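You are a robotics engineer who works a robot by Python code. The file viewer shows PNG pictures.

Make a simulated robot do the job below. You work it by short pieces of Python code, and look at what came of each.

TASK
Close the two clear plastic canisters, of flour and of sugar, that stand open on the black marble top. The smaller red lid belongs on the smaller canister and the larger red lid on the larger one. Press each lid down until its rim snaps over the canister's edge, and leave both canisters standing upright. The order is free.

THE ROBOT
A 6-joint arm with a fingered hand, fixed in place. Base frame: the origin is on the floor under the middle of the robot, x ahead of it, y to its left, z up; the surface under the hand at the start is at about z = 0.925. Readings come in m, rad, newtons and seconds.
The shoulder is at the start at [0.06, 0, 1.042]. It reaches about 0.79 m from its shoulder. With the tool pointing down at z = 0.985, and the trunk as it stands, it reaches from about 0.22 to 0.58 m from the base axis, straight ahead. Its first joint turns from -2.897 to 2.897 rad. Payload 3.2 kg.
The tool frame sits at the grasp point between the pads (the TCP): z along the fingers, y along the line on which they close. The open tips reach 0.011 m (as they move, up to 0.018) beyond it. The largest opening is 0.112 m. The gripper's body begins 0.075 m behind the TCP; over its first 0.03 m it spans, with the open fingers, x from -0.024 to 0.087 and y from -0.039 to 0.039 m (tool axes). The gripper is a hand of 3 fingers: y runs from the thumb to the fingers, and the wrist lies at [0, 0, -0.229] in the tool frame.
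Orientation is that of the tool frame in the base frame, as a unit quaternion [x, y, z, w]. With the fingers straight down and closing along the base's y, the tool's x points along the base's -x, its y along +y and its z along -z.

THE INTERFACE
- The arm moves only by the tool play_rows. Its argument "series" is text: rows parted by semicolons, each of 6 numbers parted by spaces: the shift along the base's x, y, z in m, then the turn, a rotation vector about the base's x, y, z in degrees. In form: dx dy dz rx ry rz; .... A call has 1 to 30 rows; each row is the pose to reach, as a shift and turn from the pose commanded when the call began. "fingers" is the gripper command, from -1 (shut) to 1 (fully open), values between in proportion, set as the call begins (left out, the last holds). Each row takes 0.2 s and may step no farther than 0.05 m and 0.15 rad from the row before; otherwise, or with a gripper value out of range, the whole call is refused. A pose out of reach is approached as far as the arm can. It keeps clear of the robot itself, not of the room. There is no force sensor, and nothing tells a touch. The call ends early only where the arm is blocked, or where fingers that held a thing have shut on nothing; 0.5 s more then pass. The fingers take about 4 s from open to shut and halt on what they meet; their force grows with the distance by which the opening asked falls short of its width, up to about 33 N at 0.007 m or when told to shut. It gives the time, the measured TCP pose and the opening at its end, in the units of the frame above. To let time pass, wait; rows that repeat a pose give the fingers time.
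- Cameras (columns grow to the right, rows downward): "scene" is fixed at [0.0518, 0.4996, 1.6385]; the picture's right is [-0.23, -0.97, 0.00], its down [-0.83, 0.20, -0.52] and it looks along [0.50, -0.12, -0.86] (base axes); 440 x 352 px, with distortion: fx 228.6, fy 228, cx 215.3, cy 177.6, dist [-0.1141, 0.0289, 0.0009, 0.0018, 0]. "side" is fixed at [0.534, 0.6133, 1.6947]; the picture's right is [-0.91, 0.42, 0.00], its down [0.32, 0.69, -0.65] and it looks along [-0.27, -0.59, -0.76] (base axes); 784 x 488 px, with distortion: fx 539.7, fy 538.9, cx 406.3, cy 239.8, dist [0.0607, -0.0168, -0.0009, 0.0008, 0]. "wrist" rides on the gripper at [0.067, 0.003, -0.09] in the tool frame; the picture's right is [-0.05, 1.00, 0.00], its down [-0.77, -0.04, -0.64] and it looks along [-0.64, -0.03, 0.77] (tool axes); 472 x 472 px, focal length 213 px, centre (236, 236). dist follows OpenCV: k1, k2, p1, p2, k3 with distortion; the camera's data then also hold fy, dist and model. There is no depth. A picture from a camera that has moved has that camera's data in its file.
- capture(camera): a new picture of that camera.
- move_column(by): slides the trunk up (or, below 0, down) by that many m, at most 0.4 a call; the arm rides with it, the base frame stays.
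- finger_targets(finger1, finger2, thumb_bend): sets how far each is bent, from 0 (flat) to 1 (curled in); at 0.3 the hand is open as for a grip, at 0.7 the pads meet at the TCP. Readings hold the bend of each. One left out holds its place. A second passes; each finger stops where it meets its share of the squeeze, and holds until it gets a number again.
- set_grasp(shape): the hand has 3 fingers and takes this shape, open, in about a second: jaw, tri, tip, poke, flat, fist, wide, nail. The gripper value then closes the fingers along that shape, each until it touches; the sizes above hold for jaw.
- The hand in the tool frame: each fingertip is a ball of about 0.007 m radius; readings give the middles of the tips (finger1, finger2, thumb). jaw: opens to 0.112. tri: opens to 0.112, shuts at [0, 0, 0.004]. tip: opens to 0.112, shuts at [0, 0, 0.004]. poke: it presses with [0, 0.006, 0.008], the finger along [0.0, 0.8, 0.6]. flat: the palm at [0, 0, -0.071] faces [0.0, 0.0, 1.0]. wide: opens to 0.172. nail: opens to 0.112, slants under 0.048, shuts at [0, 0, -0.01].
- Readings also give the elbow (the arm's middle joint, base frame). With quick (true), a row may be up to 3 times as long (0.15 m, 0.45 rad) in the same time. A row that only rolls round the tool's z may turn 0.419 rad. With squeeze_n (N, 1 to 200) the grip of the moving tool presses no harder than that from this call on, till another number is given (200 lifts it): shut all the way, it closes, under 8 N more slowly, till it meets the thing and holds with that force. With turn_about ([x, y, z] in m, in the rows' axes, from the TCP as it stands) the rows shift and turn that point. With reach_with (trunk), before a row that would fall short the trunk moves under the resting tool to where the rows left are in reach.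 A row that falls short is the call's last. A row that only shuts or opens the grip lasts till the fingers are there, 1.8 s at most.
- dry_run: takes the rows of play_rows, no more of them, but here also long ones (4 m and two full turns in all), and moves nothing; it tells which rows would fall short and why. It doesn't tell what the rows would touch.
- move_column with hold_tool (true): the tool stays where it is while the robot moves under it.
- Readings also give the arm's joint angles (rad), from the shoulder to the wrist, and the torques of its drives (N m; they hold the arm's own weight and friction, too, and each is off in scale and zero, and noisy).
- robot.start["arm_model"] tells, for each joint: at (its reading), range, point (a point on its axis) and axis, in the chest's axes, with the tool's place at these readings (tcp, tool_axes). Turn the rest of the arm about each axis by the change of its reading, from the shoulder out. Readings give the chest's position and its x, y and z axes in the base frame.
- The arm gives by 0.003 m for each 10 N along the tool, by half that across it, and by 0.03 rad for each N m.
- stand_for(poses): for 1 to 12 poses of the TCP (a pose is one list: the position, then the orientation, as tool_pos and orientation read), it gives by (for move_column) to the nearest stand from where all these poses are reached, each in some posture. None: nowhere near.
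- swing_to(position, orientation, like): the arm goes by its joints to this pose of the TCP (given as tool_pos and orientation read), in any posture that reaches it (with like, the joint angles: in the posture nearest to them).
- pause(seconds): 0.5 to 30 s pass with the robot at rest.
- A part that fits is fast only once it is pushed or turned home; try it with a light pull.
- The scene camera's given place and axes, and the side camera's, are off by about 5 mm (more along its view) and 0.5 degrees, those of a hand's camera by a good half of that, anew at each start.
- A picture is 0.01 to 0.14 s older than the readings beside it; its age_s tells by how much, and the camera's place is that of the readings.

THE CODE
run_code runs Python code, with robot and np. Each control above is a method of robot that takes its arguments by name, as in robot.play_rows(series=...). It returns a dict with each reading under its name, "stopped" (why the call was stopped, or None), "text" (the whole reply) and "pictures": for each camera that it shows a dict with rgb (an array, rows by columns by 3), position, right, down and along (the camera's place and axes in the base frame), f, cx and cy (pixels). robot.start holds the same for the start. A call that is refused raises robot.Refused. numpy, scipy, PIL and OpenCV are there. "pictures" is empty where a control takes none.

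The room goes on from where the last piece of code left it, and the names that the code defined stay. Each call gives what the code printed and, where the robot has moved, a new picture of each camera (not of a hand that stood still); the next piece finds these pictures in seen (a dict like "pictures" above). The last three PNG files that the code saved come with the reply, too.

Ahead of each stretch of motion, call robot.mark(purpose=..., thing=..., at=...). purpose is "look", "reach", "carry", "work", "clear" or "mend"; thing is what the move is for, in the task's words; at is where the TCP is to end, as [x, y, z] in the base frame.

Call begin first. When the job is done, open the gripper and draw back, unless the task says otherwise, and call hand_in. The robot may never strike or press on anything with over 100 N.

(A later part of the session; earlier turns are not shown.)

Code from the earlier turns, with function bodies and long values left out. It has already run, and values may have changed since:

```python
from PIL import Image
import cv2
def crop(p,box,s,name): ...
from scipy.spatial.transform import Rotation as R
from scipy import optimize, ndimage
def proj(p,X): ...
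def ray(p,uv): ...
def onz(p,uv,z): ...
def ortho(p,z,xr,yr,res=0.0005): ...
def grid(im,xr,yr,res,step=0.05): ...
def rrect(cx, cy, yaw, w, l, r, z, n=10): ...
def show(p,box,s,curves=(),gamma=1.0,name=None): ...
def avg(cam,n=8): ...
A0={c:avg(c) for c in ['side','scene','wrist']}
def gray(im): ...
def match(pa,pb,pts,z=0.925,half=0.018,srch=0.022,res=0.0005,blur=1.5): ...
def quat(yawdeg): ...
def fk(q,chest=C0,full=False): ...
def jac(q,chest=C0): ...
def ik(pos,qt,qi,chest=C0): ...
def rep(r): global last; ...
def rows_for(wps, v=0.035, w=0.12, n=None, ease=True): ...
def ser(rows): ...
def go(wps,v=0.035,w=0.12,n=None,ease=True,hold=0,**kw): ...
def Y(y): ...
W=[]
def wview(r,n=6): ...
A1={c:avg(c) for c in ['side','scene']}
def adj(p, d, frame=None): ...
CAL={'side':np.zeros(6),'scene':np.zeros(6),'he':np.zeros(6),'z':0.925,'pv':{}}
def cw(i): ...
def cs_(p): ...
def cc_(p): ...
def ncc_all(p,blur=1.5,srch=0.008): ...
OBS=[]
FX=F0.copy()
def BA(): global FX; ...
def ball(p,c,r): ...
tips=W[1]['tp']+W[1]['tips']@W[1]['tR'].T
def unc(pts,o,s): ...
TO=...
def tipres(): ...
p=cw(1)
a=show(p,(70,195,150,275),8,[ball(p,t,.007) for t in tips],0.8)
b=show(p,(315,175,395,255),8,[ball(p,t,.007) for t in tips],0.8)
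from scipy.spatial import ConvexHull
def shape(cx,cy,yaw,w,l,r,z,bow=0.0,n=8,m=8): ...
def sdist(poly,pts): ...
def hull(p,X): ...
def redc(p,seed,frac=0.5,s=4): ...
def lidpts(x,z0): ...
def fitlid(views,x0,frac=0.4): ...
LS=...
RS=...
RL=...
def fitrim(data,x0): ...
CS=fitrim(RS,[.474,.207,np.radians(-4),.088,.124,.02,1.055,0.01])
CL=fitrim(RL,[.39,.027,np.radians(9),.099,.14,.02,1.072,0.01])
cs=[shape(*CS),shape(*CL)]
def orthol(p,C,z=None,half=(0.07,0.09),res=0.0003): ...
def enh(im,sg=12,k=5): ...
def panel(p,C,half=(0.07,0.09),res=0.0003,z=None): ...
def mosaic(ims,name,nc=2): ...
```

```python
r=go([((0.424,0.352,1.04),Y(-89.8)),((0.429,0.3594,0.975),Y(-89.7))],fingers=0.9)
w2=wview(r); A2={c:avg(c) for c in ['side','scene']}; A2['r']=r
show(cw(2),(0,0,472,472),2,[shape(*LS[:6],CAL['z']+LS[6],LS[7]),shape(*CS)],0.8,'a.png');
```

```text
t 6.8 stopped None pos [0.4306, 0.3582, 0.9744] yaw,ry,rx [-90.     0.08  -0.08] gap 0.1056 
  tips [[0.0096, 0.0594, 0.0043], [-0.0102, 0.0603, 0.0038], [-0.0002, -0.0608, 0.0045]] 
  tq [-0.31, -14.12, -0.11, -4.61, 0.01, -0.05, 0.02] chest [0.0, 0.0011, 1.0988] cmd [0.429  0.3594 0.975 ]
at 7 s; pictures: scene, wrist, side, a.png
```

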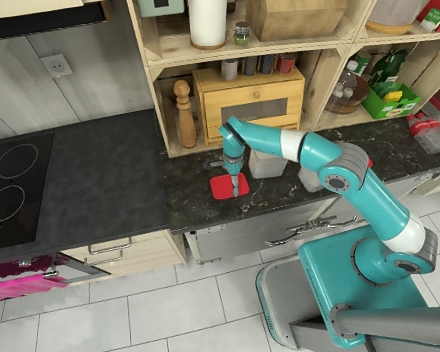

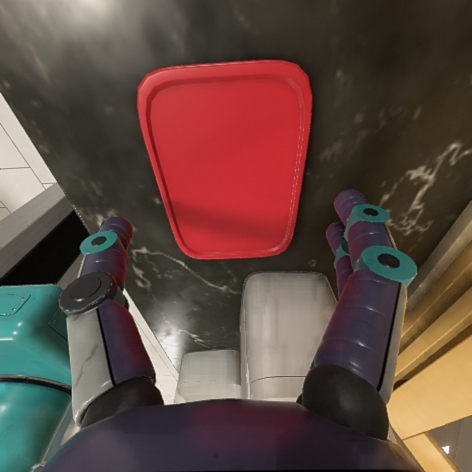

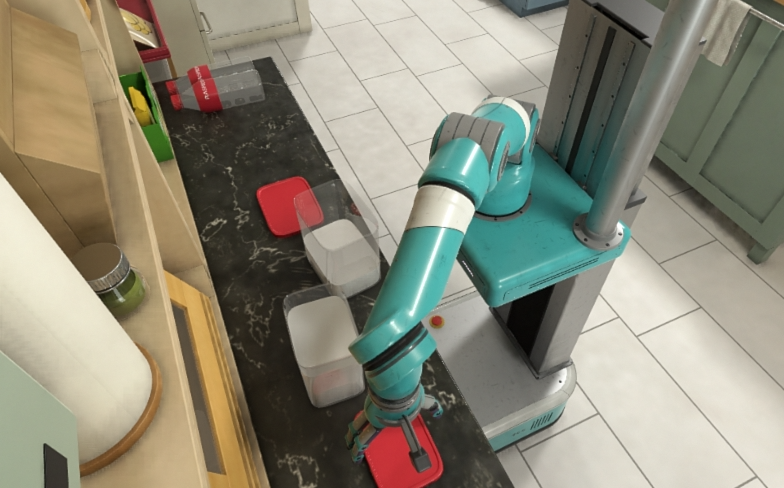

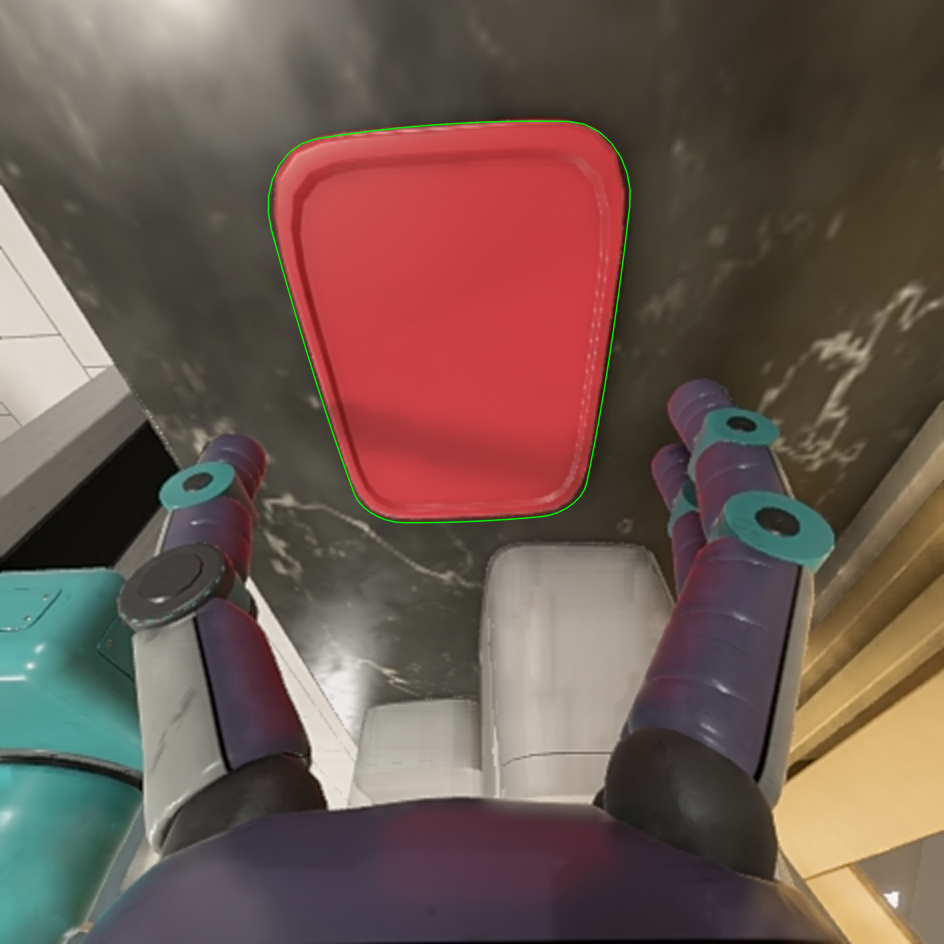

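```python
def addview(i,th=0.9,refs=None,verbose=True):
    global OBS
    OBS=[o for o in OBS if o[0]!=i]
    m=match2(cs_(A0['side']),cw(i),FX,CAL['z'])
    for j,(x,y,dx,dy,s) in enumerate(m):
        uv=proj(cw(i),[x+dx,y+dy,CAL['z']])
        if s>th and (uv>8).all() and (uv<464).all():
            OBS.append((i,j,uv,0.35))
            if verbose: print(j,m[j])
def match2(pa,pb,pts,z,half=0.015,srch=0.006,res=0.0005,blur=1.5):
    out=[]
    hp=lambda a: cv2.GaussianBlur(a,(0,0),blur)-cv2.GaussianBlur(a,(0,0),8)
    for (x,y) in pts:
        h=half+srch; k=int(round(srch/res)); N=int(round(2*h/res))
        a=hp(gray(ortho(pa,z,(x-h,x+h),(y-h,y+h),res)))[:N,:N][k:-k,k:-k]
        b=hp(gray(ortho(pb,z,(x-h,x+h),(y-h,y+h),res)))[:N,:N]
        m=cv2.matchTemplate(b,a,cv2.TM_CCOEFF_NORMED)
        _,mx,_,(c,r)=cv2.minMaxLoc(m)
        if 0<r<m.shape[0]-1 and 0<c<m.shape[1]-1:
            dr=0.5*(m[r-1,c]-m[r+1,c])/(m[r-1,c]-2*m[r,c]+m[r+1,c]); dc=0.5*(m[r,c-1]-m[r,c+1])/(m[r,c-1]-2*m[r,c]+m[r,c+1])
        else: dr=dc=0;mx=0
        out.append((x,y,srch-(r+dr)*res,srch-(c+dc)*res,mx))
    return np.array(out)
addview(2,0.85); BA()
LS=fitlid([(cw(2),(0,0)),(cw(1),(0,0)),(cw(0),(0,0)),(cs_(A0['side']),(0,0)),(cc_(A0['scene']),(0,0))],LS)
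for w in W: print(w['tp'],fk(w['q'],w['chest'])[0],w['cmd'][0])
show(cw(2),(125,50,325,270),5,[],0.8,'a.png');
show(cs_(A0['side']),(250,170,335,245),12,[],0.6,'b.png');
```

```text
1 [ 0.3374  0.2687 -0.0007 -0.0005  0.9829]
2 [ 0.3654  0.1328 -0.0005 -0.0004  0.9774]
4 [ 0.405   0.2568 -0.0005 -0.0005  0.991 ]
5 [ 0.3552  0.2985 -0.0006 -0.0004  0.9692]
6 [ 0.5745  0.3113 -0.0001 -0.0003  0.8661]
8 [ 0.3352  0.4061 -0.0006 -0.0003  0.9404]
side 24 rms px 0.039
0 14 rms px 0.064
1 14 rms px 0.046
scene 12 rms px 0.09
2 6 rms px 0.043
side [-0.0038  0.0024 -0.0041  0.0035 -0.0036  0.0011] +- [0.0025 0.0016 0.0021 0.002  0.0029 0.0028]
scene [-0.0026  0.001   0.0001 -0.0038 -0.0022  0.0016] +- [0.0029 0.0025 0.0031 0.0032 0.0039 0.0029]
he [-0.0005  0.001   0.0063 -0.0093 -0.0014  0.0011] +- [0.0005 0.0006 0.0006 0.0015 0.0013 0.0026]
z 0.9227969165637644 0.0007348071588843097
{0: array([ 0.    ,  0.    , -0.    ,  0.0004,  0.    ,  0.    ]), 1: array([-0.0001, -0.    ,  0.0001, -0.0002,  0.0003, -0.0002]), 2: array([ 0.0001,  0.    , -0.    ,  0.    , -0.0002,  0.0001])}
[0.4286 0.3592 0.0054 0.0936 0.1301 0.0178 0.0104 0.0299] 0.3118005979291618 0.20104578202940648
[0.2991 0.1647 1.23  ] [0.2989 0.1648 1.2296] [0.2991 0.1647 1.23  ]
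[0.4045 0.3202 1.1112] [0.4049 0.3209 1.1114] [0.405 0.32  1.11 ]
[0.4306 0.3582 0.9744] [0.4303 0.359  0.9737] [0.429  0.3594 0.975 ]
at 7 s; pictures: a.png, b.png
```

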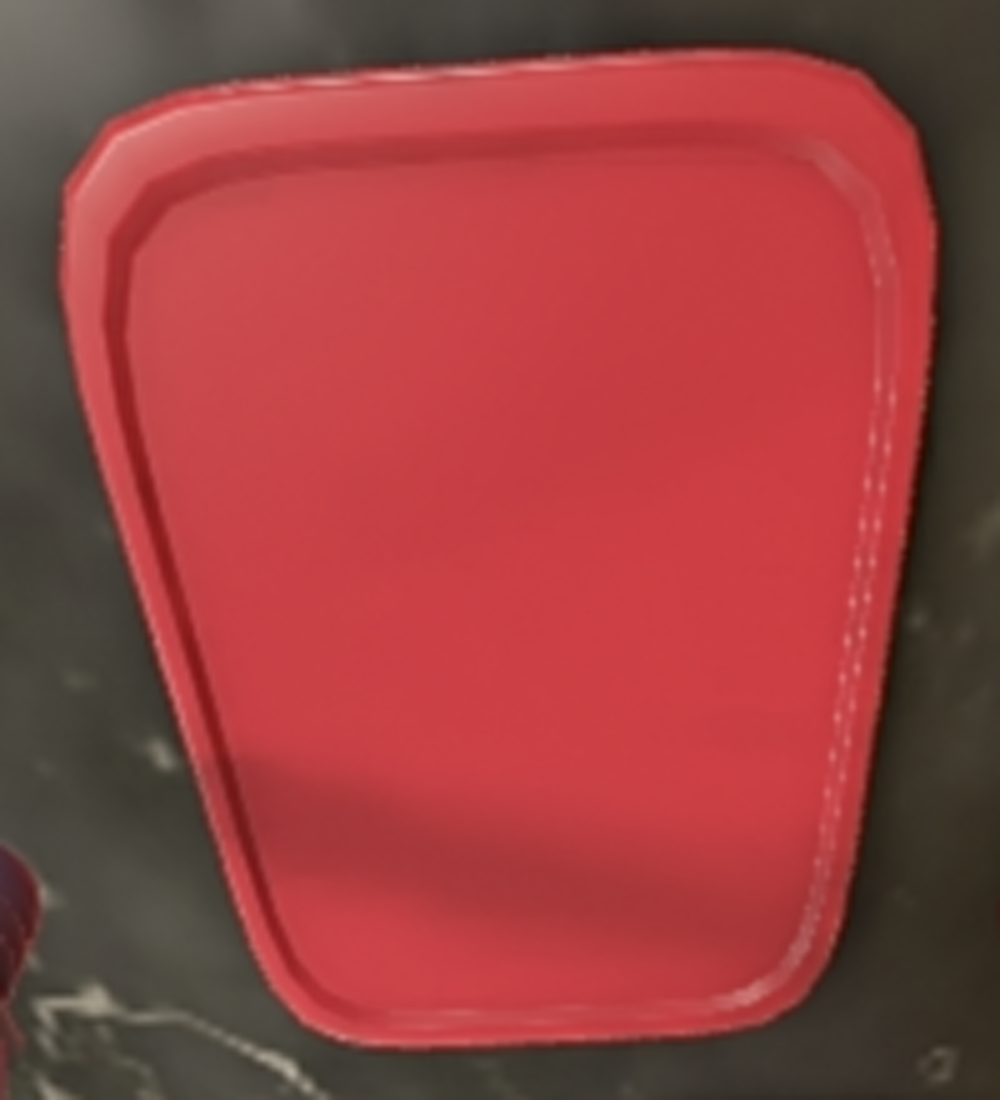

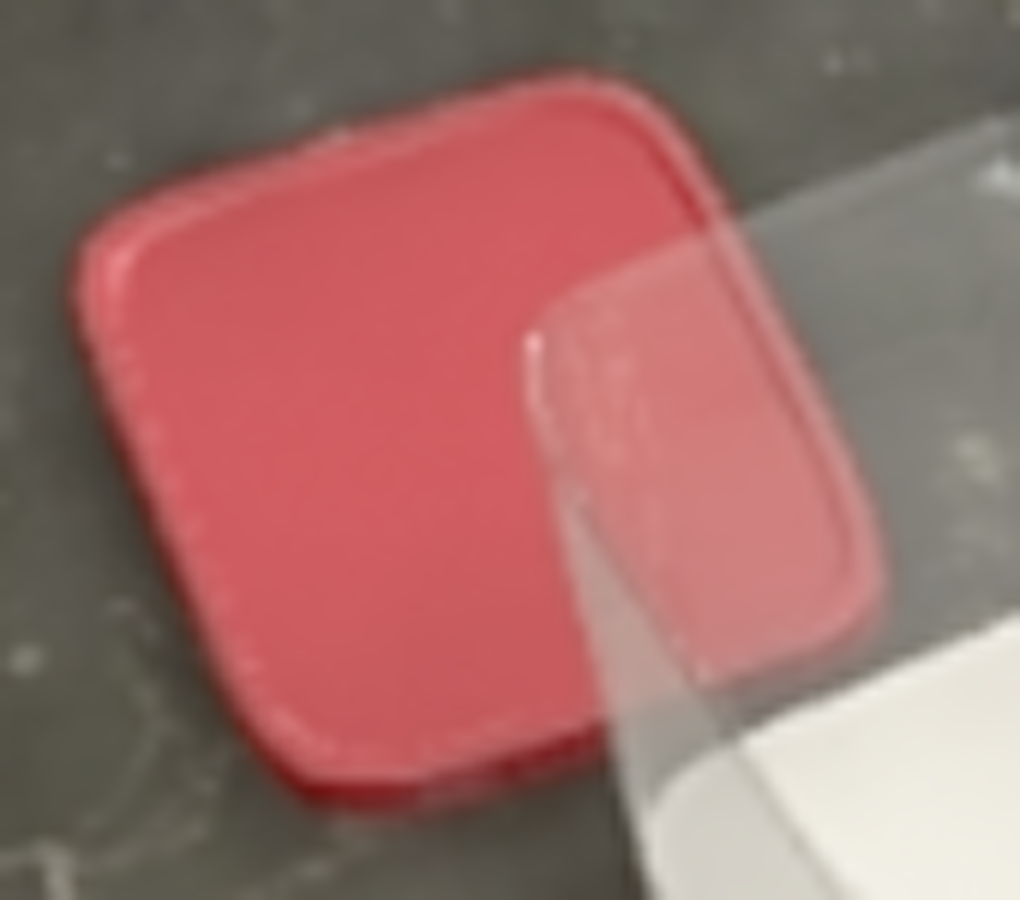

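```python
r=go([((0.4278,0.3602,0.9355),Y(-89.5))],n=5)
w3=wview(r)
show(cw(3),(0,0,472,472),2,[shape(*LS[:6],CAL['z']+LS[6],LS[7])],0.8,'a.png');
```

```text
t 8.1 stopped None pos [0.4291, 0.3595, 0.9362] yaw,ry,rx [-89.51  -0.    -0.16] gap 0.1059 
  tips [[0.0096, 0.0594, 0.0043], [-0.0102, 0.0603, 0.0038], [-0.0002, -0.0608, 0.0045]] 
  tq [-0.14, -15.01, -0.14, -4.07, 0.01, -0.15, 0.02] chest [0.0001, 0.0011, 1.0988] cmd [0.4278 0.3602 0.9355]
at 8 s; pictures: scene, wrist, side, a.png
```

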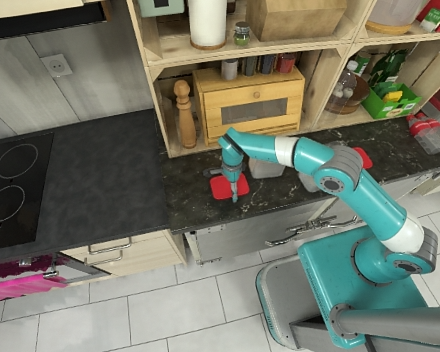

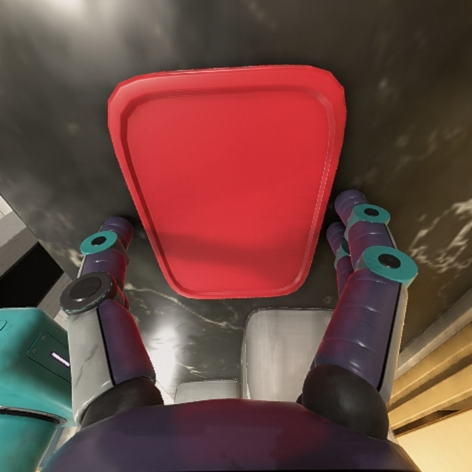

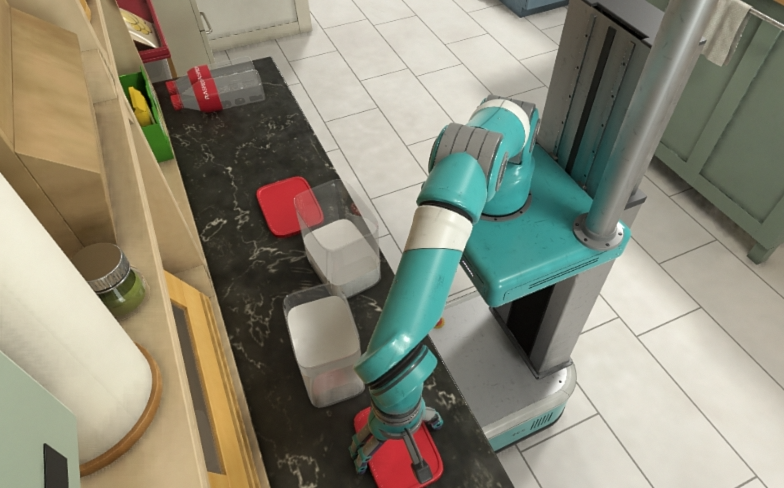

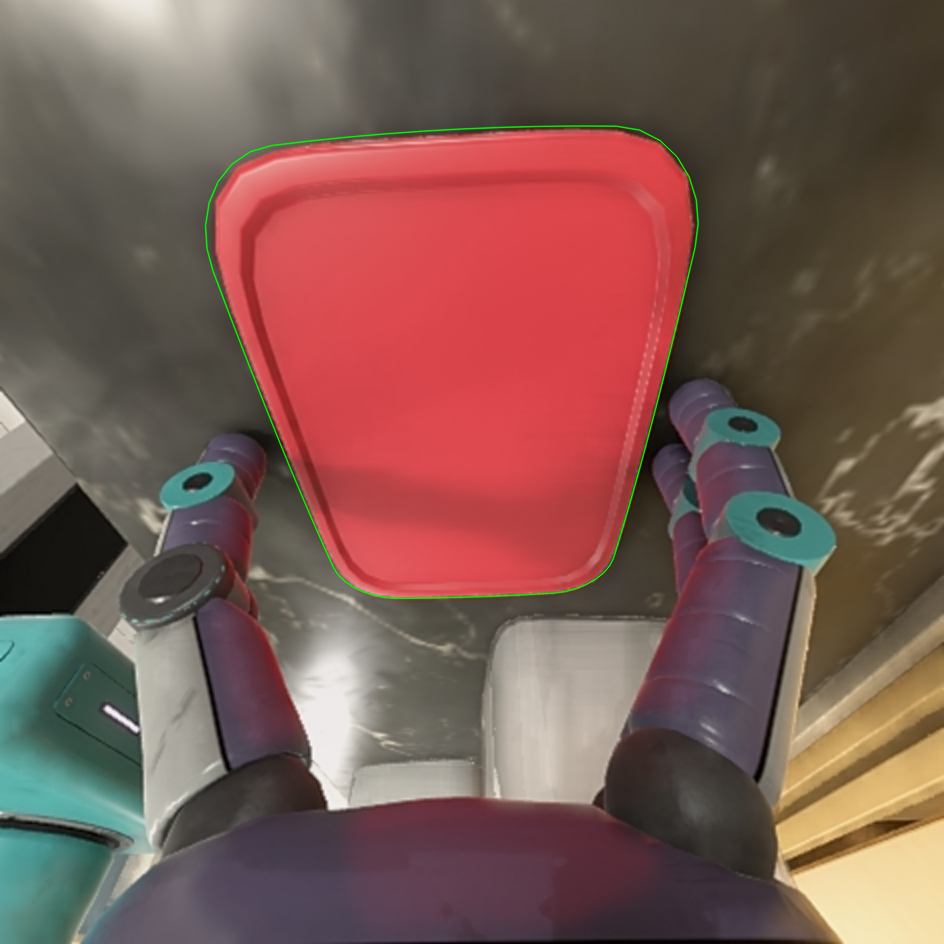

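```python
r=go([((0.4278,0.3602,0.9338),Y(-89.5))],n=1,hold=4,fingers=-1,squeeze_n=15)
w4=wview(r)
show(cw(4),(0,0,472,472),2,[shape(*LS[:6],CAL['z']+LS[6],LS[7])],0.8,'a.png'); print(r['text'])
```

```text
t 9.6 stopped None pos [0.4295, 0.3596, 0.9364] yaw,ry,rx [-89.51  -0.16  -0.16] gap 0.0883 
  tips [[0.0101, 0.0502, 0.0037], [-0.0104, 0.0497, 0.0039], [0.0002, -0.054, 0.0042]] 
  tq [-0.66, -11.98, -0.19, -3.34, 0.15, 0.16, -0.01] chest [-0.0001, 0.0009, 1.0988] cmd [0.4278 0.3602 0.9338]
time: 9.6
tool_pos: [0.4295, 0.3596, 0.9364]
orientation: [0.704, 0.71, 0.0, 0.002]
finger_gap: 0.0883
shape: jaw
bend: [0.39, 0.39, 0.37]
fingertips: [[0.0101, 0.0502, 0.0037], [-0.0104, 0.0497, 0.0039], [0.0002, -0.054, 0.0042]]
joint angles: [-0.773, 0.965, 0.0, 1.023, -0.389, 1.361, 0.382]
joint torques: [-0.66, -11.98, -0.19, -3.34, 0.15, 0.16, -0.01]
elbow: [0.2467, 0.185, 1.242]
joints allow a turn about the tool's z of: [2.618, -3.316]
trunk travel left (down, up): [-0.585, 0.005]
chest position: [-0.0001, 0.0009, 1.0988]
chest axes: [[1.0, -0.0001, 0.0002], [0.0001, 1.0, 0.0001], [-0.0002, -0.0001, 1.0]]
at 10 s; pictures: scene, wrist, side, a.png
```

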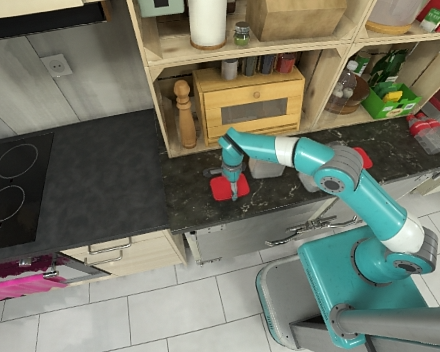

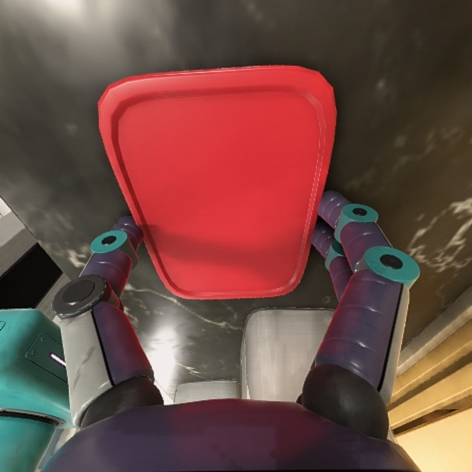

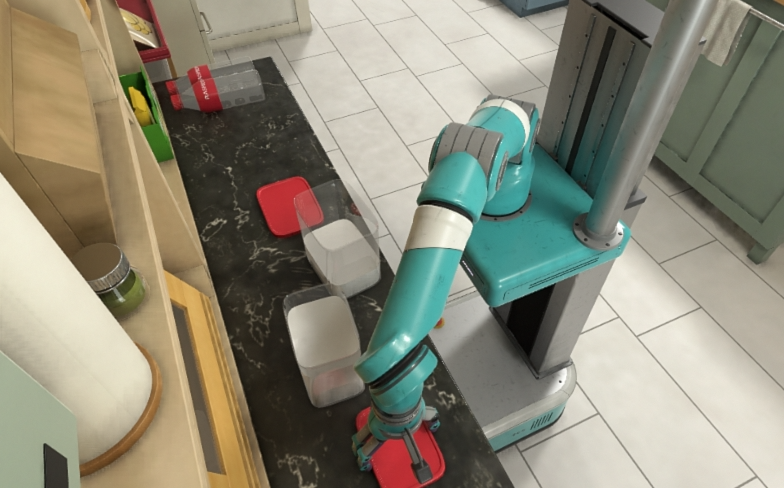

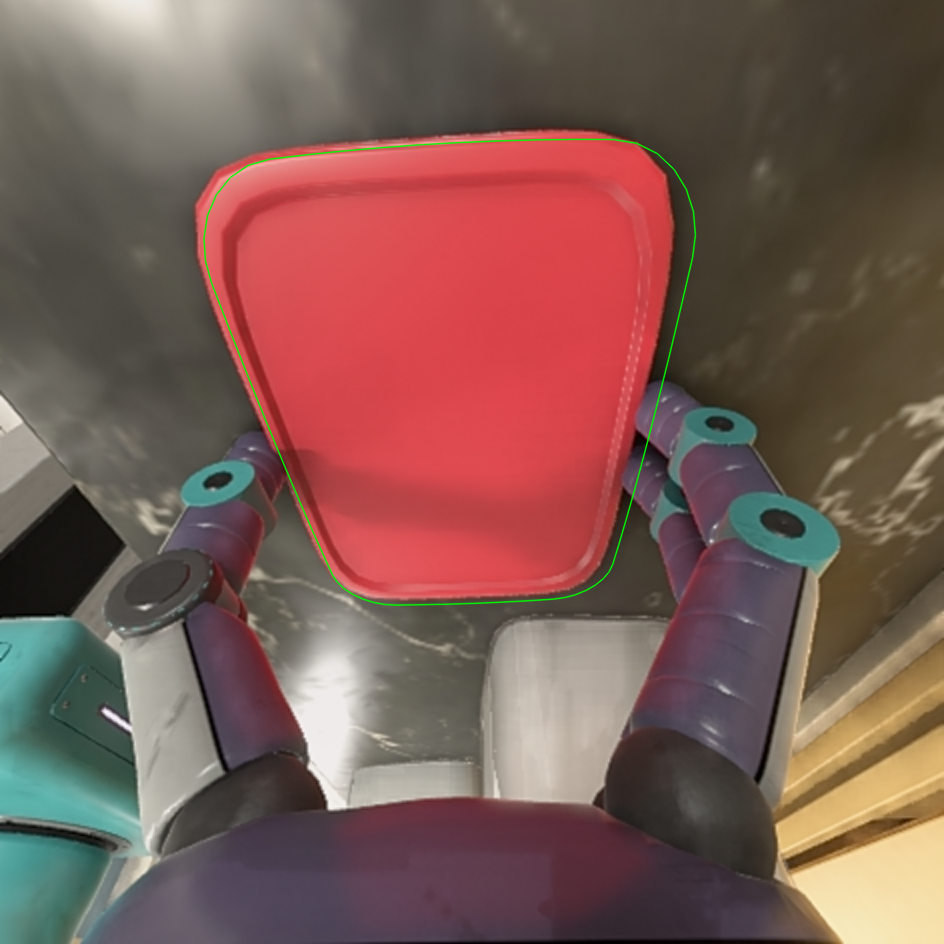

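```python
for w in W: print(w['tR'].T@(w['position']-w['tp']), w['tR'].T@w['along'], w['position'], w['along'])
def tipres():
    p=adj(W[1],CAL['he'],W[1]['tR']); tips=W[1]['tp']+(W[1]['tips']-[0,0,0.0022])@W[1]['tR'].T; o=[]
    for t,uv in zip(tips,TO):
        d=ray(p,uv); o.append(np.linalg.norm(np.cross(d,t-p['position']),axis=1)-0.007)
    return np.concatenate(o)/0.002
EXTRA=[tipres,lambda:np.array([(CAL['z']-0.925)/0.0001])]
addview(3,0.85);addview(4,0.85);BA()
LS=fitlid([(cw(3),(0,0)),(cw(2),(0,0)),(cw(1),(0,0)),(cw(0),(0,0)),(cs_(A0['side']),(0,0)),(cc_(A0['scene']),(0,0))],LS)
CS=fitrim(RS,CS);CL=fitrim(RL,CL)
```

```text
[ 0.0684  0.0028 -0.0925] [-0.6364 -0.0294  0.7708] [0.2307 0.1675 1.3225] [ 0.6363 -0.0291 -0.7709]
[ 0.067   0.0039 -0.0917] [-0.6376 -0.0266  0.7699] [0.4087 0.3873 1.2028] [-0.0295 -0.6386 -0.769 ]
[ 0.0671  0.0028 -0.0911] [-0.6368 -0.0285  0.7704] [0.4335 0.4254 1.0654] [-0.0296 -0.6379 -0.7695]
[ 0.0663  0.003  -0.092 ] [-0.6369 -0.0299  0.7703] [0.4315 0.4261 1.028 ] [-0.0245 -0.6393 -0.7685]
[ 0.0676  0.0028 -0.0907] [-0.6344 -0.0291  0.7724] [0.4315 0.4275 1.0269] [-0.0215 -0.6368 -0.7707]
2 [ 0.3653  0.1329 -0.0009 -0.0051  0.9586]
4 [ 0.4049  0.2568  0.     -0.0034  0.9817]
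6 [ 0.5741  0.3114  0.002  -0.0022  0.8504]
7 [ 0.5511  0.3283  0.002  -0.0016  0.8857]
2 [0.3653 0.1329 0.0001 0.0019 0.9597]
4 [0.4049 0.2568 0.     0.0015 0.9859]
side 24 rms px 0.043
0 14 rms px 0.061
1 14 rms px 0.054
scene 12 rms px 0.089
2 6 rms px 0.057
3 4 rms px 0.196
4 2 rms px 0.215
side [-0.0038  0.0019 -0.003   0.0034 -0.0037  0.0007] +- [0.0025 0.0015 0.0021 0.002  0.0028 0.0031]
scene [-0.0023  0.0009  0.0008 -0.0042 -0.0029  0.0011] +- [0.0029 0.0025 0.0031 0.0032 0.0039 0.0032]
he [-0.0008  0.001   0.0045 -0.0093 -0.0014  0.0013] +- [0.0006 0.0007 0.0005 0.0014 0.0012 0.0029]
z 0.9250042808415205 9.956464761778713e-05
{0: array([ 0.    ,  0.    , -0.    ,  0.0004,  0.0001, -0.0001]), 1: array([-0.0001, -0.    ,  0.0001, -0.0002,  0.0001, -0.0003]), 2: array([ 0.0001, -0.    ,  0.0001, -0.0002, -0.0002,  0.    ]), 3: array([-0.0002,  0.0003, -0.0008,  0.0014,  0.0002, -0.0001]), 4: array([ 0.0001, -0.0002,  0.0004, -0.001 ,  0.    ,  0.0003])}
[0.4286 0.3588 0.0048 0.0936 0.13   0.0178 0.0099 0.0298] 0.2742080788309264 0.22888158210078471
[ 0.4727  0.2078 -0.0926  0.0865  0.1221  0.0123  1.0574  0.03  ] -5.303543332184211 [-0.3  0.  -0.2 -0.2  0.4  1.2  0.8  0.9 -0.3 -0.7 -0.3 -0.4 -0.5 -0.4  0.1 -0.1 -0.  -1.6  1.   0.8  0.4  1.3  1.7  1.1 -0.9  0.4 -0.1  0. ]
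[0.387  0.0296 0.1461 0.1008 0.1394 0.0205 1.0662 0.0296] 8.368183728469308 [ 0.3  0.1 -0.1  0.4 -1.6 -0.4  1.8  0.1 -0.2 -0.7 -1.9 -0.1 -0.3  0.1  0.3  0.   0.1 -0.4 -0.1  0.5  0.1  0.3 -0.8  1.4  0.9  1.9  0.  -0.6  0.9  0.3 -0. ]
at 10 s; pictures: none, as the robot has not moved
```

```python
HEp=np.mean([w['tR'].T@(w['position']-w['tp']) for w in W],0)
HER=R.from_matrix([w['tR'].T@np.c_[w['right'],w['down'],w['along']] for w in W]).mean().as_matrix()
def fuse(w):
    if 'raw' in w: return
    w['raw']={k:w[k] for k in('position','right','down','along')}
    Rm=R.from_matrix([np.c_[w['right'],w['down'],w['along']],w['tR']@HER]).mean().as_matrix()
    w['position']=0.5*(w['position']+w['tp']+w['tR']@HEp); w['right'],w['down'],w['along']=Rm.T
for w in W: fuse(w)
import inspect
def BA(verbose=True):
    global FX
    nW=len(W); nF=len(FX)
    def unpack(x):
        CAL['side']=x[:6];CAL['scene']=x[6:12];CAL['he']=x[12:18];CAL['z']=x[18]
        for i in range(nW): CAL['pv'][i]=x[19+6*i:25+6*i]
        return x[19+6*nW:].reshape(-1,2)
    views=list(dict.fromkeys(o[0] for o in OBS))
    G={v:(np.array([o[1] for o in OBS if o[0]==v]),np.array([o[2] for o in OBS if o[0]==v]),np.array([o[3] for o in OBS if o[0]==v])) for v in views}
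    def res(x,det=False):
        F=unpack(x); X=np.c_[F,np.full(nF,CAL['z'])]; out=[]
        for v in views:
            p=cs_(A0['side']) if v=='side' else cc_(A0['scene']) if v=='scene' else cw(v)
            j,uv,sg=G[v]; e=(proj(p,X[j])-uv)
            if det: print(v,len(j),'rms px',np.sqrt((e**2).mean()).round(3))
            out.append((e/(0.5*sg[:,None])).ravel())
        pr=np.r_[[.005]*3,[np.radians(.5)]*3]
        out+=[x[:6]/pr,x[6:12]/pr,x[12:18]/(pr*0.55)]
        out.append(x[19:19+6*nW]/np.tile(np.r_[[.0004]*3,[.0016]*3],nW))
        out.append(((F-FX)/0.1).ravel())
        for f in EXTRA: out.append(f())
        return np.concatenate(out)
    x0=np.r_[CAL['side'],CAL['scene'],CAL['he'],CAL['z'],np.concatenate([CAL['pv'].get(i,np.zeros(6)) for i in range(nW)]),FX.ravel()]
    s=optimize.least_squares(res,x0,x_scale=0.001,loss='soft_l1',f_scale=2)
    res(s.x,verbose); FX=unpack(s.x).copy()
    if verbose:
        print('he',s.x[12:18])
        for i in range(nW): print(i,CAL['pv'][i])
BA()
CS=fitrim(RS,CS);CL=fitrim(RL,CL)
# contents level guess panels
def panel0(p,C,z,half=(0.07,0.09),res=0.0004,sc=1):
    im=(np.clip(orthol(p,C,z,half,res)/255,0,1)**0.7*255).astype(np.uint8).copy()
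    q=shape(0,0,0,*C[3:],n=4,m=4)*sc
    for a,b,_ in q: cv2.circle(im,(int(round((half[1]-b)/res)),int(round((half[0]-a)/res))),1,(0,255,0),-1)
    return im
V=[cs_(A0['side']),cw(0),cw(1),cc_(A0['scene']),cw(2),cw(3)]
mosaic([panel0(p,CS,1.028) for p in V[:4]],'a.png',2)
mosaic([panel0(p,CS,0.927) for p in V],'b.png',3)
```

```text
side 24 rms px 0.038
0 14 rms px 0.05
1 14 rms px 0.052
scene 12 rms px 0.085
2 6 rms px 0.042
3 4 rms px 0.128
4 2 rms px 0.062
he [-0.0008  0.0013  0.0048 -0.0105 -0.0011  0.0026]
0 [ 0.     -0.0001 -0.      0.0005 -0.      0.0001]
1 [ 0.0002 -0.0001  0.0002 -0.0001 -0.0004  0.0002]
2 [ 0.0001  0.0001  0.     -0.0005  0.     -0.0007]
3 [-0.0004  0.0002 -0.0006  0.0007  0.0003  0.0001]
4 [ 0.     -0.0002  0.0002 -0.     -0.0002 -0.0002]
[ 0.4727  0.2082 -0.0944  0.0865  0.1218  0.0123  1.0572  0.03  ] -5.411410138183111 [-0.3  0.1 -0.2 -0.2  0.4  1.1  0.7  0.9 -0.4 -0.8 -0.3 -0.4 -0.5 -0.4  0.1 -0.1 -0.  -1.6  0.9  0.8  0.4  1.2  1.6  1.  -0.8  0.5 -0.1  0. ]
[0.387  0.0306 0.1438 0.1005 0.1388 0.0203 1.0658 0.0296] 8.236357608781425 [ 0.3  0.1 -0.1  0.4 -1.6 -0.4  1.7  0.1 -0.2 -0.6 -1.9 -0.1 -0.3  0.1  0.4  0.   0.  -0.4 -0.1  0.6  0.2  0.4 -0.7  1.5  0.9  1.8 -0.1 -0.7  0.8  0.2 -0. ]
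at 10 s; pictures: a.png, b.png
```

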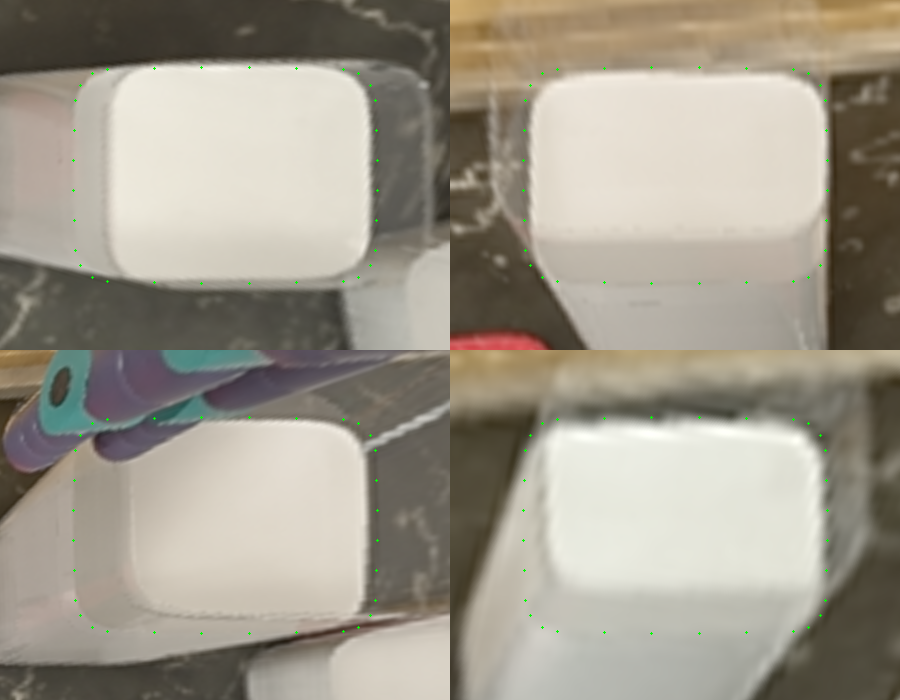

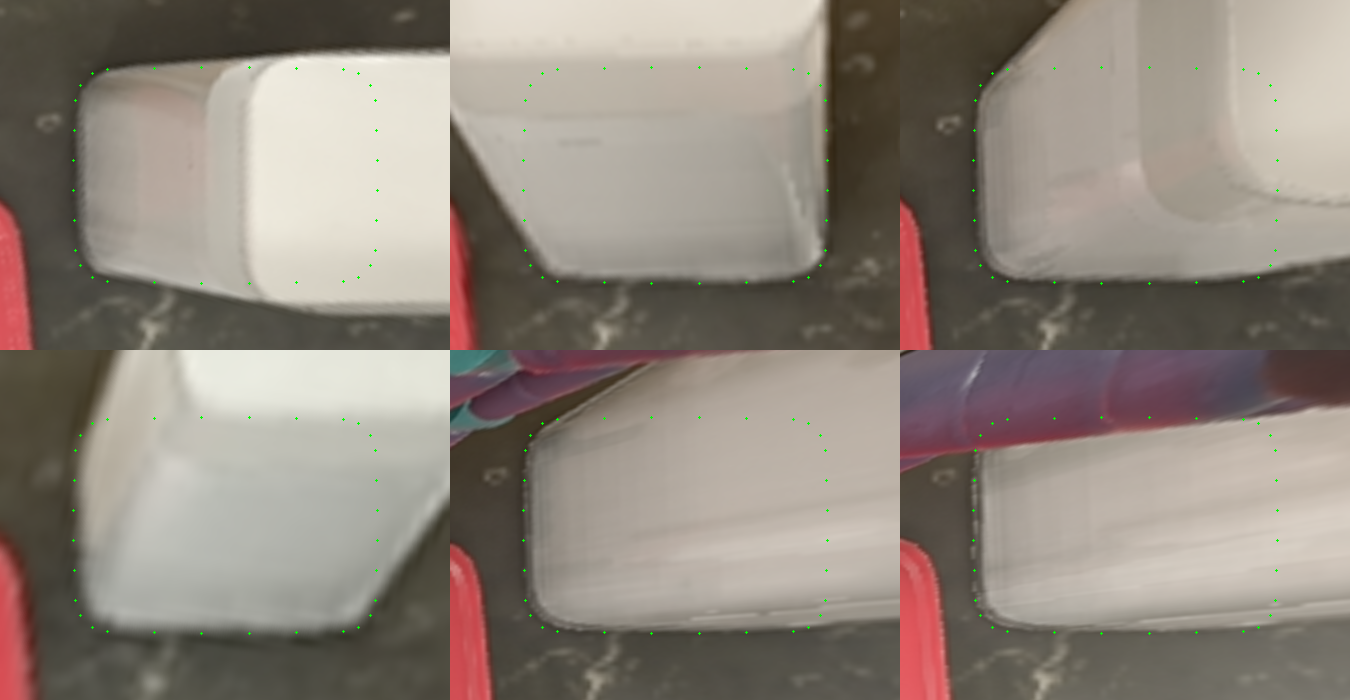

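```python
def edges(p,X,rng=2.5,sign=1,mask=None,minag=3):
    uv=proj(p,X); t=np.roll(uv,-1,0)-np.roll(uv,1,0); t/=np.linalg.norm(t,axis=1,keepdims=True)
    nrm=np.c_[t[:,1],-t[:,0]]; nrm*=np.sign(((uv-uv.mean(0))*nrm).sum(1))[:,None]
    g=np.asarray(p['rgb'],np.float32).mean(-1); ss=np.arange(-rng,rng+.01,0.1); out=[];ag=[]
    for k in range(len(uv)):
        if mask is not None and not mask[k]: continue
        pts=uv[k]+ss[:,None,None]*nrm[k]+np.array([-1.5,-.75,0,.75,1.5])[None,:,None]*t[k]
        f=lambda o: ndimage.map_coordinates(g,[(pts+o*nrm[k])[...,1],(pts+o*nrm[k])[...,0]],order=1).mean(1)
        d=ndimage.gaussian_filter1d(sign*(f(-0.6)-f(0.6)),3,mode='nearest'); i=d.argmax()
        if 1<i<len(ss)-2 and d[i]>minag: out.append(uv[k]+ss[i]*nrm[k]); ag.append(d[i])
    return np.array(out).reshape(-1,2),np.array(ag)
def fitedge(views,x0,rngs=(3,2,1.5),minag=3,masks=None,prior=None):
    x=np.array(x0,float)
    for rng in rngs:
        X=shape(*x,n=6,m=14)
        E=[edges(p,X,rng,minag=minag,mask=None if masks is None else masks[i](shape(0,0,0,*x[3:],n=6,m=14)))[0] for i,p in enumerate(views)]
        def f(x): return np.concatenate([sdist(proj(p,shape(*x)),c) for p,c in zip(views,E) if len(c)]+[[(x[7]-0.03)/0.005]]+([prior(x)] if prior else []))
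        s=optimize.least_squares(f,x,loss='cauchy',f_scale=0.4,x_scale=[.001,.001,.01,.001,.001,.001,.001,.01]); x=s.x
    print(x,'yaw',np.degrees(x[2]).round(2),[len(e) for e in E],np.median(np.abs(s.fun)).round(2)); return x,E
FS,E=fitedge(V[:3],[.4727,.208,-.094,.084,.118,.015,1.027,.03])
FS2,E=fitedge(V[:4],FS)
CS2,E=fitedge(V[:3],[*FS[:3],.087,.123,.016,1.057,.03],rngs=(2,1.5,1.5))
VL=[cs_(A0['side']),cw(0),cw(1),cc_(A1['scene'])]
mosaic([panel0(p,CL,0.98) for p in VL],'b.png',2)
mosaic([panel0(p,CS2,CS2[6],res=0.0003) for p in V[:4]],'a.png',2)
```

```text
[ 0.4739  0.2075 -0.0918  0.0863  0.12    0.0171  1.0249  0.0301] yaw -5.26 [77, 70, 44] 0.11
[ 0.4739  0.2075 -0.0925  0.0861  0.12    0.017   1.025   0.03  ] yaw -5.3 [77, 70, 44, 67] 0.13
[ 0.4732  0.208  -0.0856  0.0868  0.1229  0.0143  1.0571  0.0285] yaw -4.9 [69, 50, 49] 0.29
at 10 s; pictures: b.png, a.png
```

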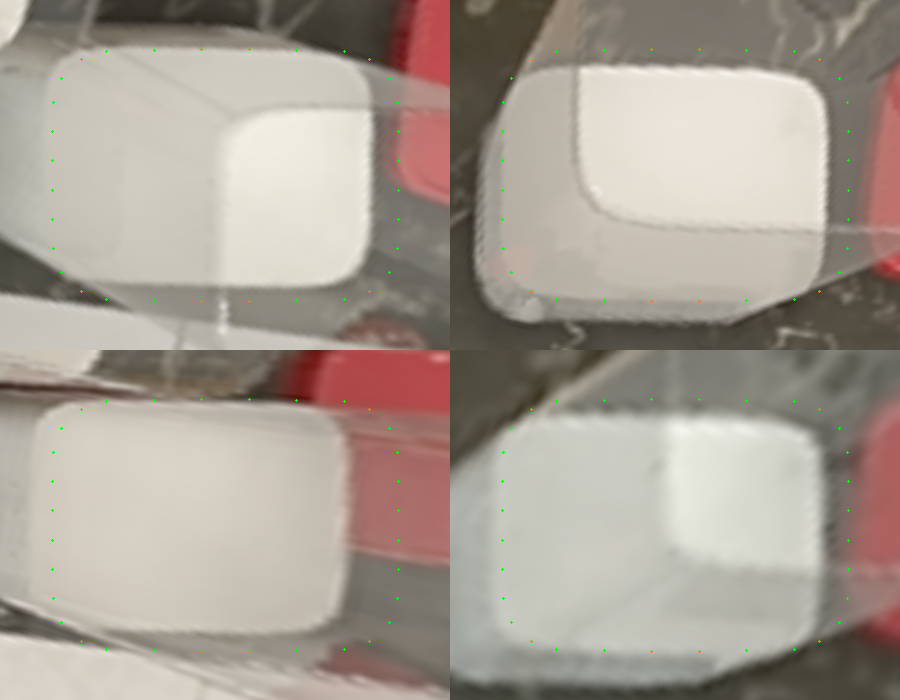

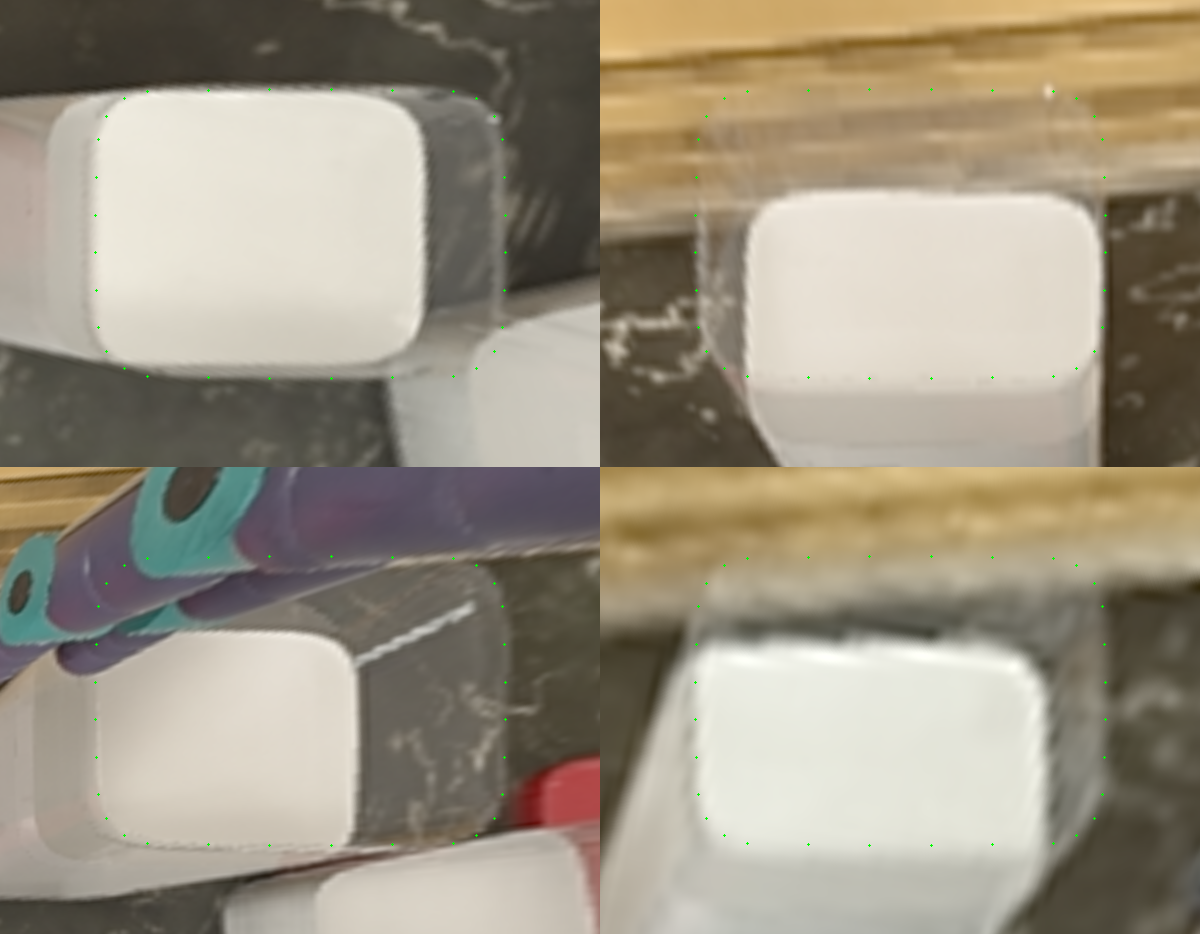

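```python
FL,E=fitedge(VL[:3],[.3875,.030,.144,.094,.129,.018,.973,.03],rngs=(4,3,2,1.5))
CL2,E=fitedge(VL[:3],[*FL[:3],.1,.136,.018,1.066,.03],rngs=(2,1.5,1.5),prior=lambda x:(x[:3]-FL[:3])/[1e-5,1e-5,1e-4])
CS2,E=fitedge(V[:3],[*FS[:3],.089,.124,.017,1.056,.03],rngs=(2,1.5,1.5),prior=lambda x:(x[:3]-FS[:3])/[1e-5,1e-5,1e-4])
def lidmodel(L,x):
    # x: cx,cy,zbottom,yaw,rx,ry
    X=lidpts([0,0,0,*L[3:]],0.0)
    Rm=(R.from_rotvec([x[4],x[5],0])*R.from_euler('z',x[3])).as_matrix()
    return X@Rm.T+x[:3]
def fitpose(L,views,x0,frac=0.4,seedoff=(0,0)):
    cs=[redc(p,proj(p,[x0[0]+seedoff[0],x0[1]+seedoff[1],x0[2]+.01]),frac) for p in views]
    f=lambda x: np.concatenate([sdist(hull(p,lidmodel(L,x)),c) for p,c in zip(views,cs)])
    s=optimize.least_squares(f,x0,loss='soft_l1',f_scale=0.5,x_scale=[.001]*3+[.01]*3)
    s=optimize.least_squares(f,s.x,loss='cauchy',f_scale=0.5,x_scale=[.001]*3+[.01]*3)
    print('lid',s.x[:3],np.degrees(s.x[3:]).round(2),np.median(np.abs(s.fun)).round(2)); return s.x
x3=fitpose(LS,[cw(3)],[.4286,.359,.925,0,0,0]); x4=fitpose(LS,[cw(4)],[.4286,.359,.925,0,0,0])
off=Y(-89.5).inv().apply(x4[:3]-np.array([.4293,.3596,.9363])); print('lid in tool',off)
yaw_t=-89.5+np.degrees(FS[2]-x4[3]); tgt=np.r_[FS[:2],1.057]-Y(yaw_t).apply(off); print(yaw_t,tgt)
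wps=[((0.427,0.360,0.965),Y(-89.5)),((0.422,0.347,1.055),Y(-90)),((0.432,0.305,1.093),Y(-91.5)),((tgt[0]-0.006,tgt[1]+0.018,1.093),Y(yaw_t+.3)),((tgt[0],tgt[1],1.081),Y(yaw_t))]
rows=rows_for(wps,v=0.025); print(len(rows)); print(robot.dry_run(series=ser(rows))['text'])
```

```text
[0.3874 0.0308 0.1227 0.0962 0.1336 0.0185 0.9703 0.0299] yaw 7.03 [74, 77, 78] 0.1
[0.3874 0.0308 0.1227 0.1007 0.1386 0.0189 1.0667 0.03  ] yaw 7.03 [52, 62, 35] 0.2
[ 0.4739  0.2075 -0.0918  0.0881  0.1232  0.0154  1.0568  0.0295] yaw -5.26 [59, 46, 50] 0.22
lid [0.4289 0.359  0.9245] [ 0.28 -0.02  0.21] 0.39
lid [0.4264 0.3594 0.9247] [ 0.61 -0.02 -0.31] 0.45
lid in tool [-0.0002 -0.003   0.0116]
-95.3707651950859 [0.4768 0.2074 1.0686]
15
every row is in reach
fingertips at the last pose, as now bent (base frame): [[0.528, 0.212, 1.078], [0.526, 0.192, 1.078], [0.423, 0.212, 1.078]]
at 10 s; pictures: scene, wrist, side
```

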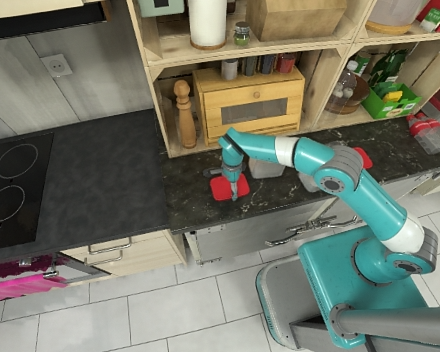

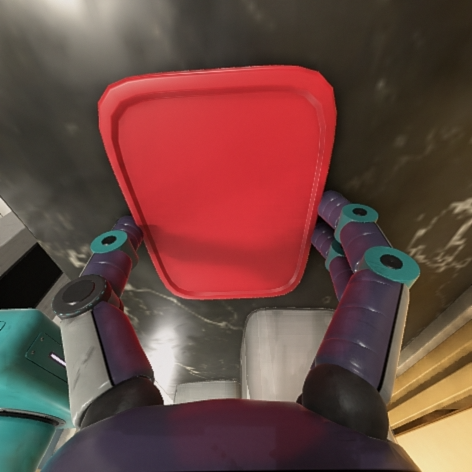

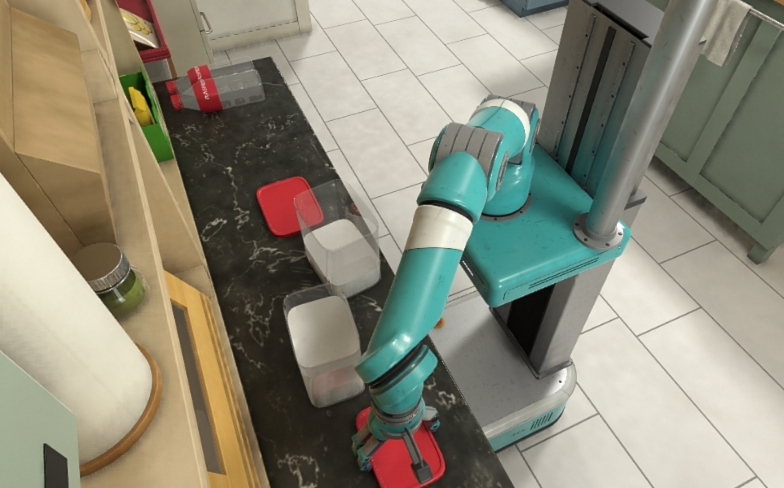

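```python
robot.mark(purpose='carry',thing='smaller red lid',at=[float(tgt[0]),float(tgt[1]),1.065])
r=go([((0.427,0.360,0.965),Y(-89.5))],n=4)
def redmask(p):
    a=np.asarray(p['rgb'],np.float32); return (a[...,0]-0.5*(a[...,1]+a[...,2]))>70
pk=robot.capture(camera='wrist')['pictures']['wrist']
m0,m1=redmask(W[4]),redmask(pk); iou=(m0&m1).sum()/(m0|m1).sum(); print('iou',iou)
if iou>0.93:
    r=go([((0.420,0.356,1.062),Y(-90)),((0.430,0.312,1.097),Y(-91.5)),((tgt[0]-0.006,tgt[1]+0.018,1.095),Y(yaw_t+.3)),((tgt[0],tgt[1],1.081),Y(yaw_t))],v=0.028)
w5=wview(r); fuse(w5); A5={c:avg(c) for c in ['side','scene']}
show(cw(5),(0,0,472,472),2,[shape(*CS2)],0.8,'a.png'); show(cs_(A5['side']),(250,230,420,420),5,[shape(*CS2)],0.8,'b.png');
```

```text
t 10.8 stopped None pos [0.4278, 0.3595, 0.9649] yaw,ry,rx [-89.51  -0.16  -0.16] gap 0.0868 
  tips [[0.0101, 0.0502, 0.0037], [-0.0104, 0.0497, 0.0039], [0.0002, -0.054, 0.0042]] 
  tq [-0.04, -13.91, -0.16, -4.67, -0.08, -0.03, -0.02] chest [0.0, 0.0011, 1.0988] cmd [0.427 0.36  0.965]
iou 0.9256507773858553
at 11 s; pictures: scene, wrist, side, a.png, b.png
```

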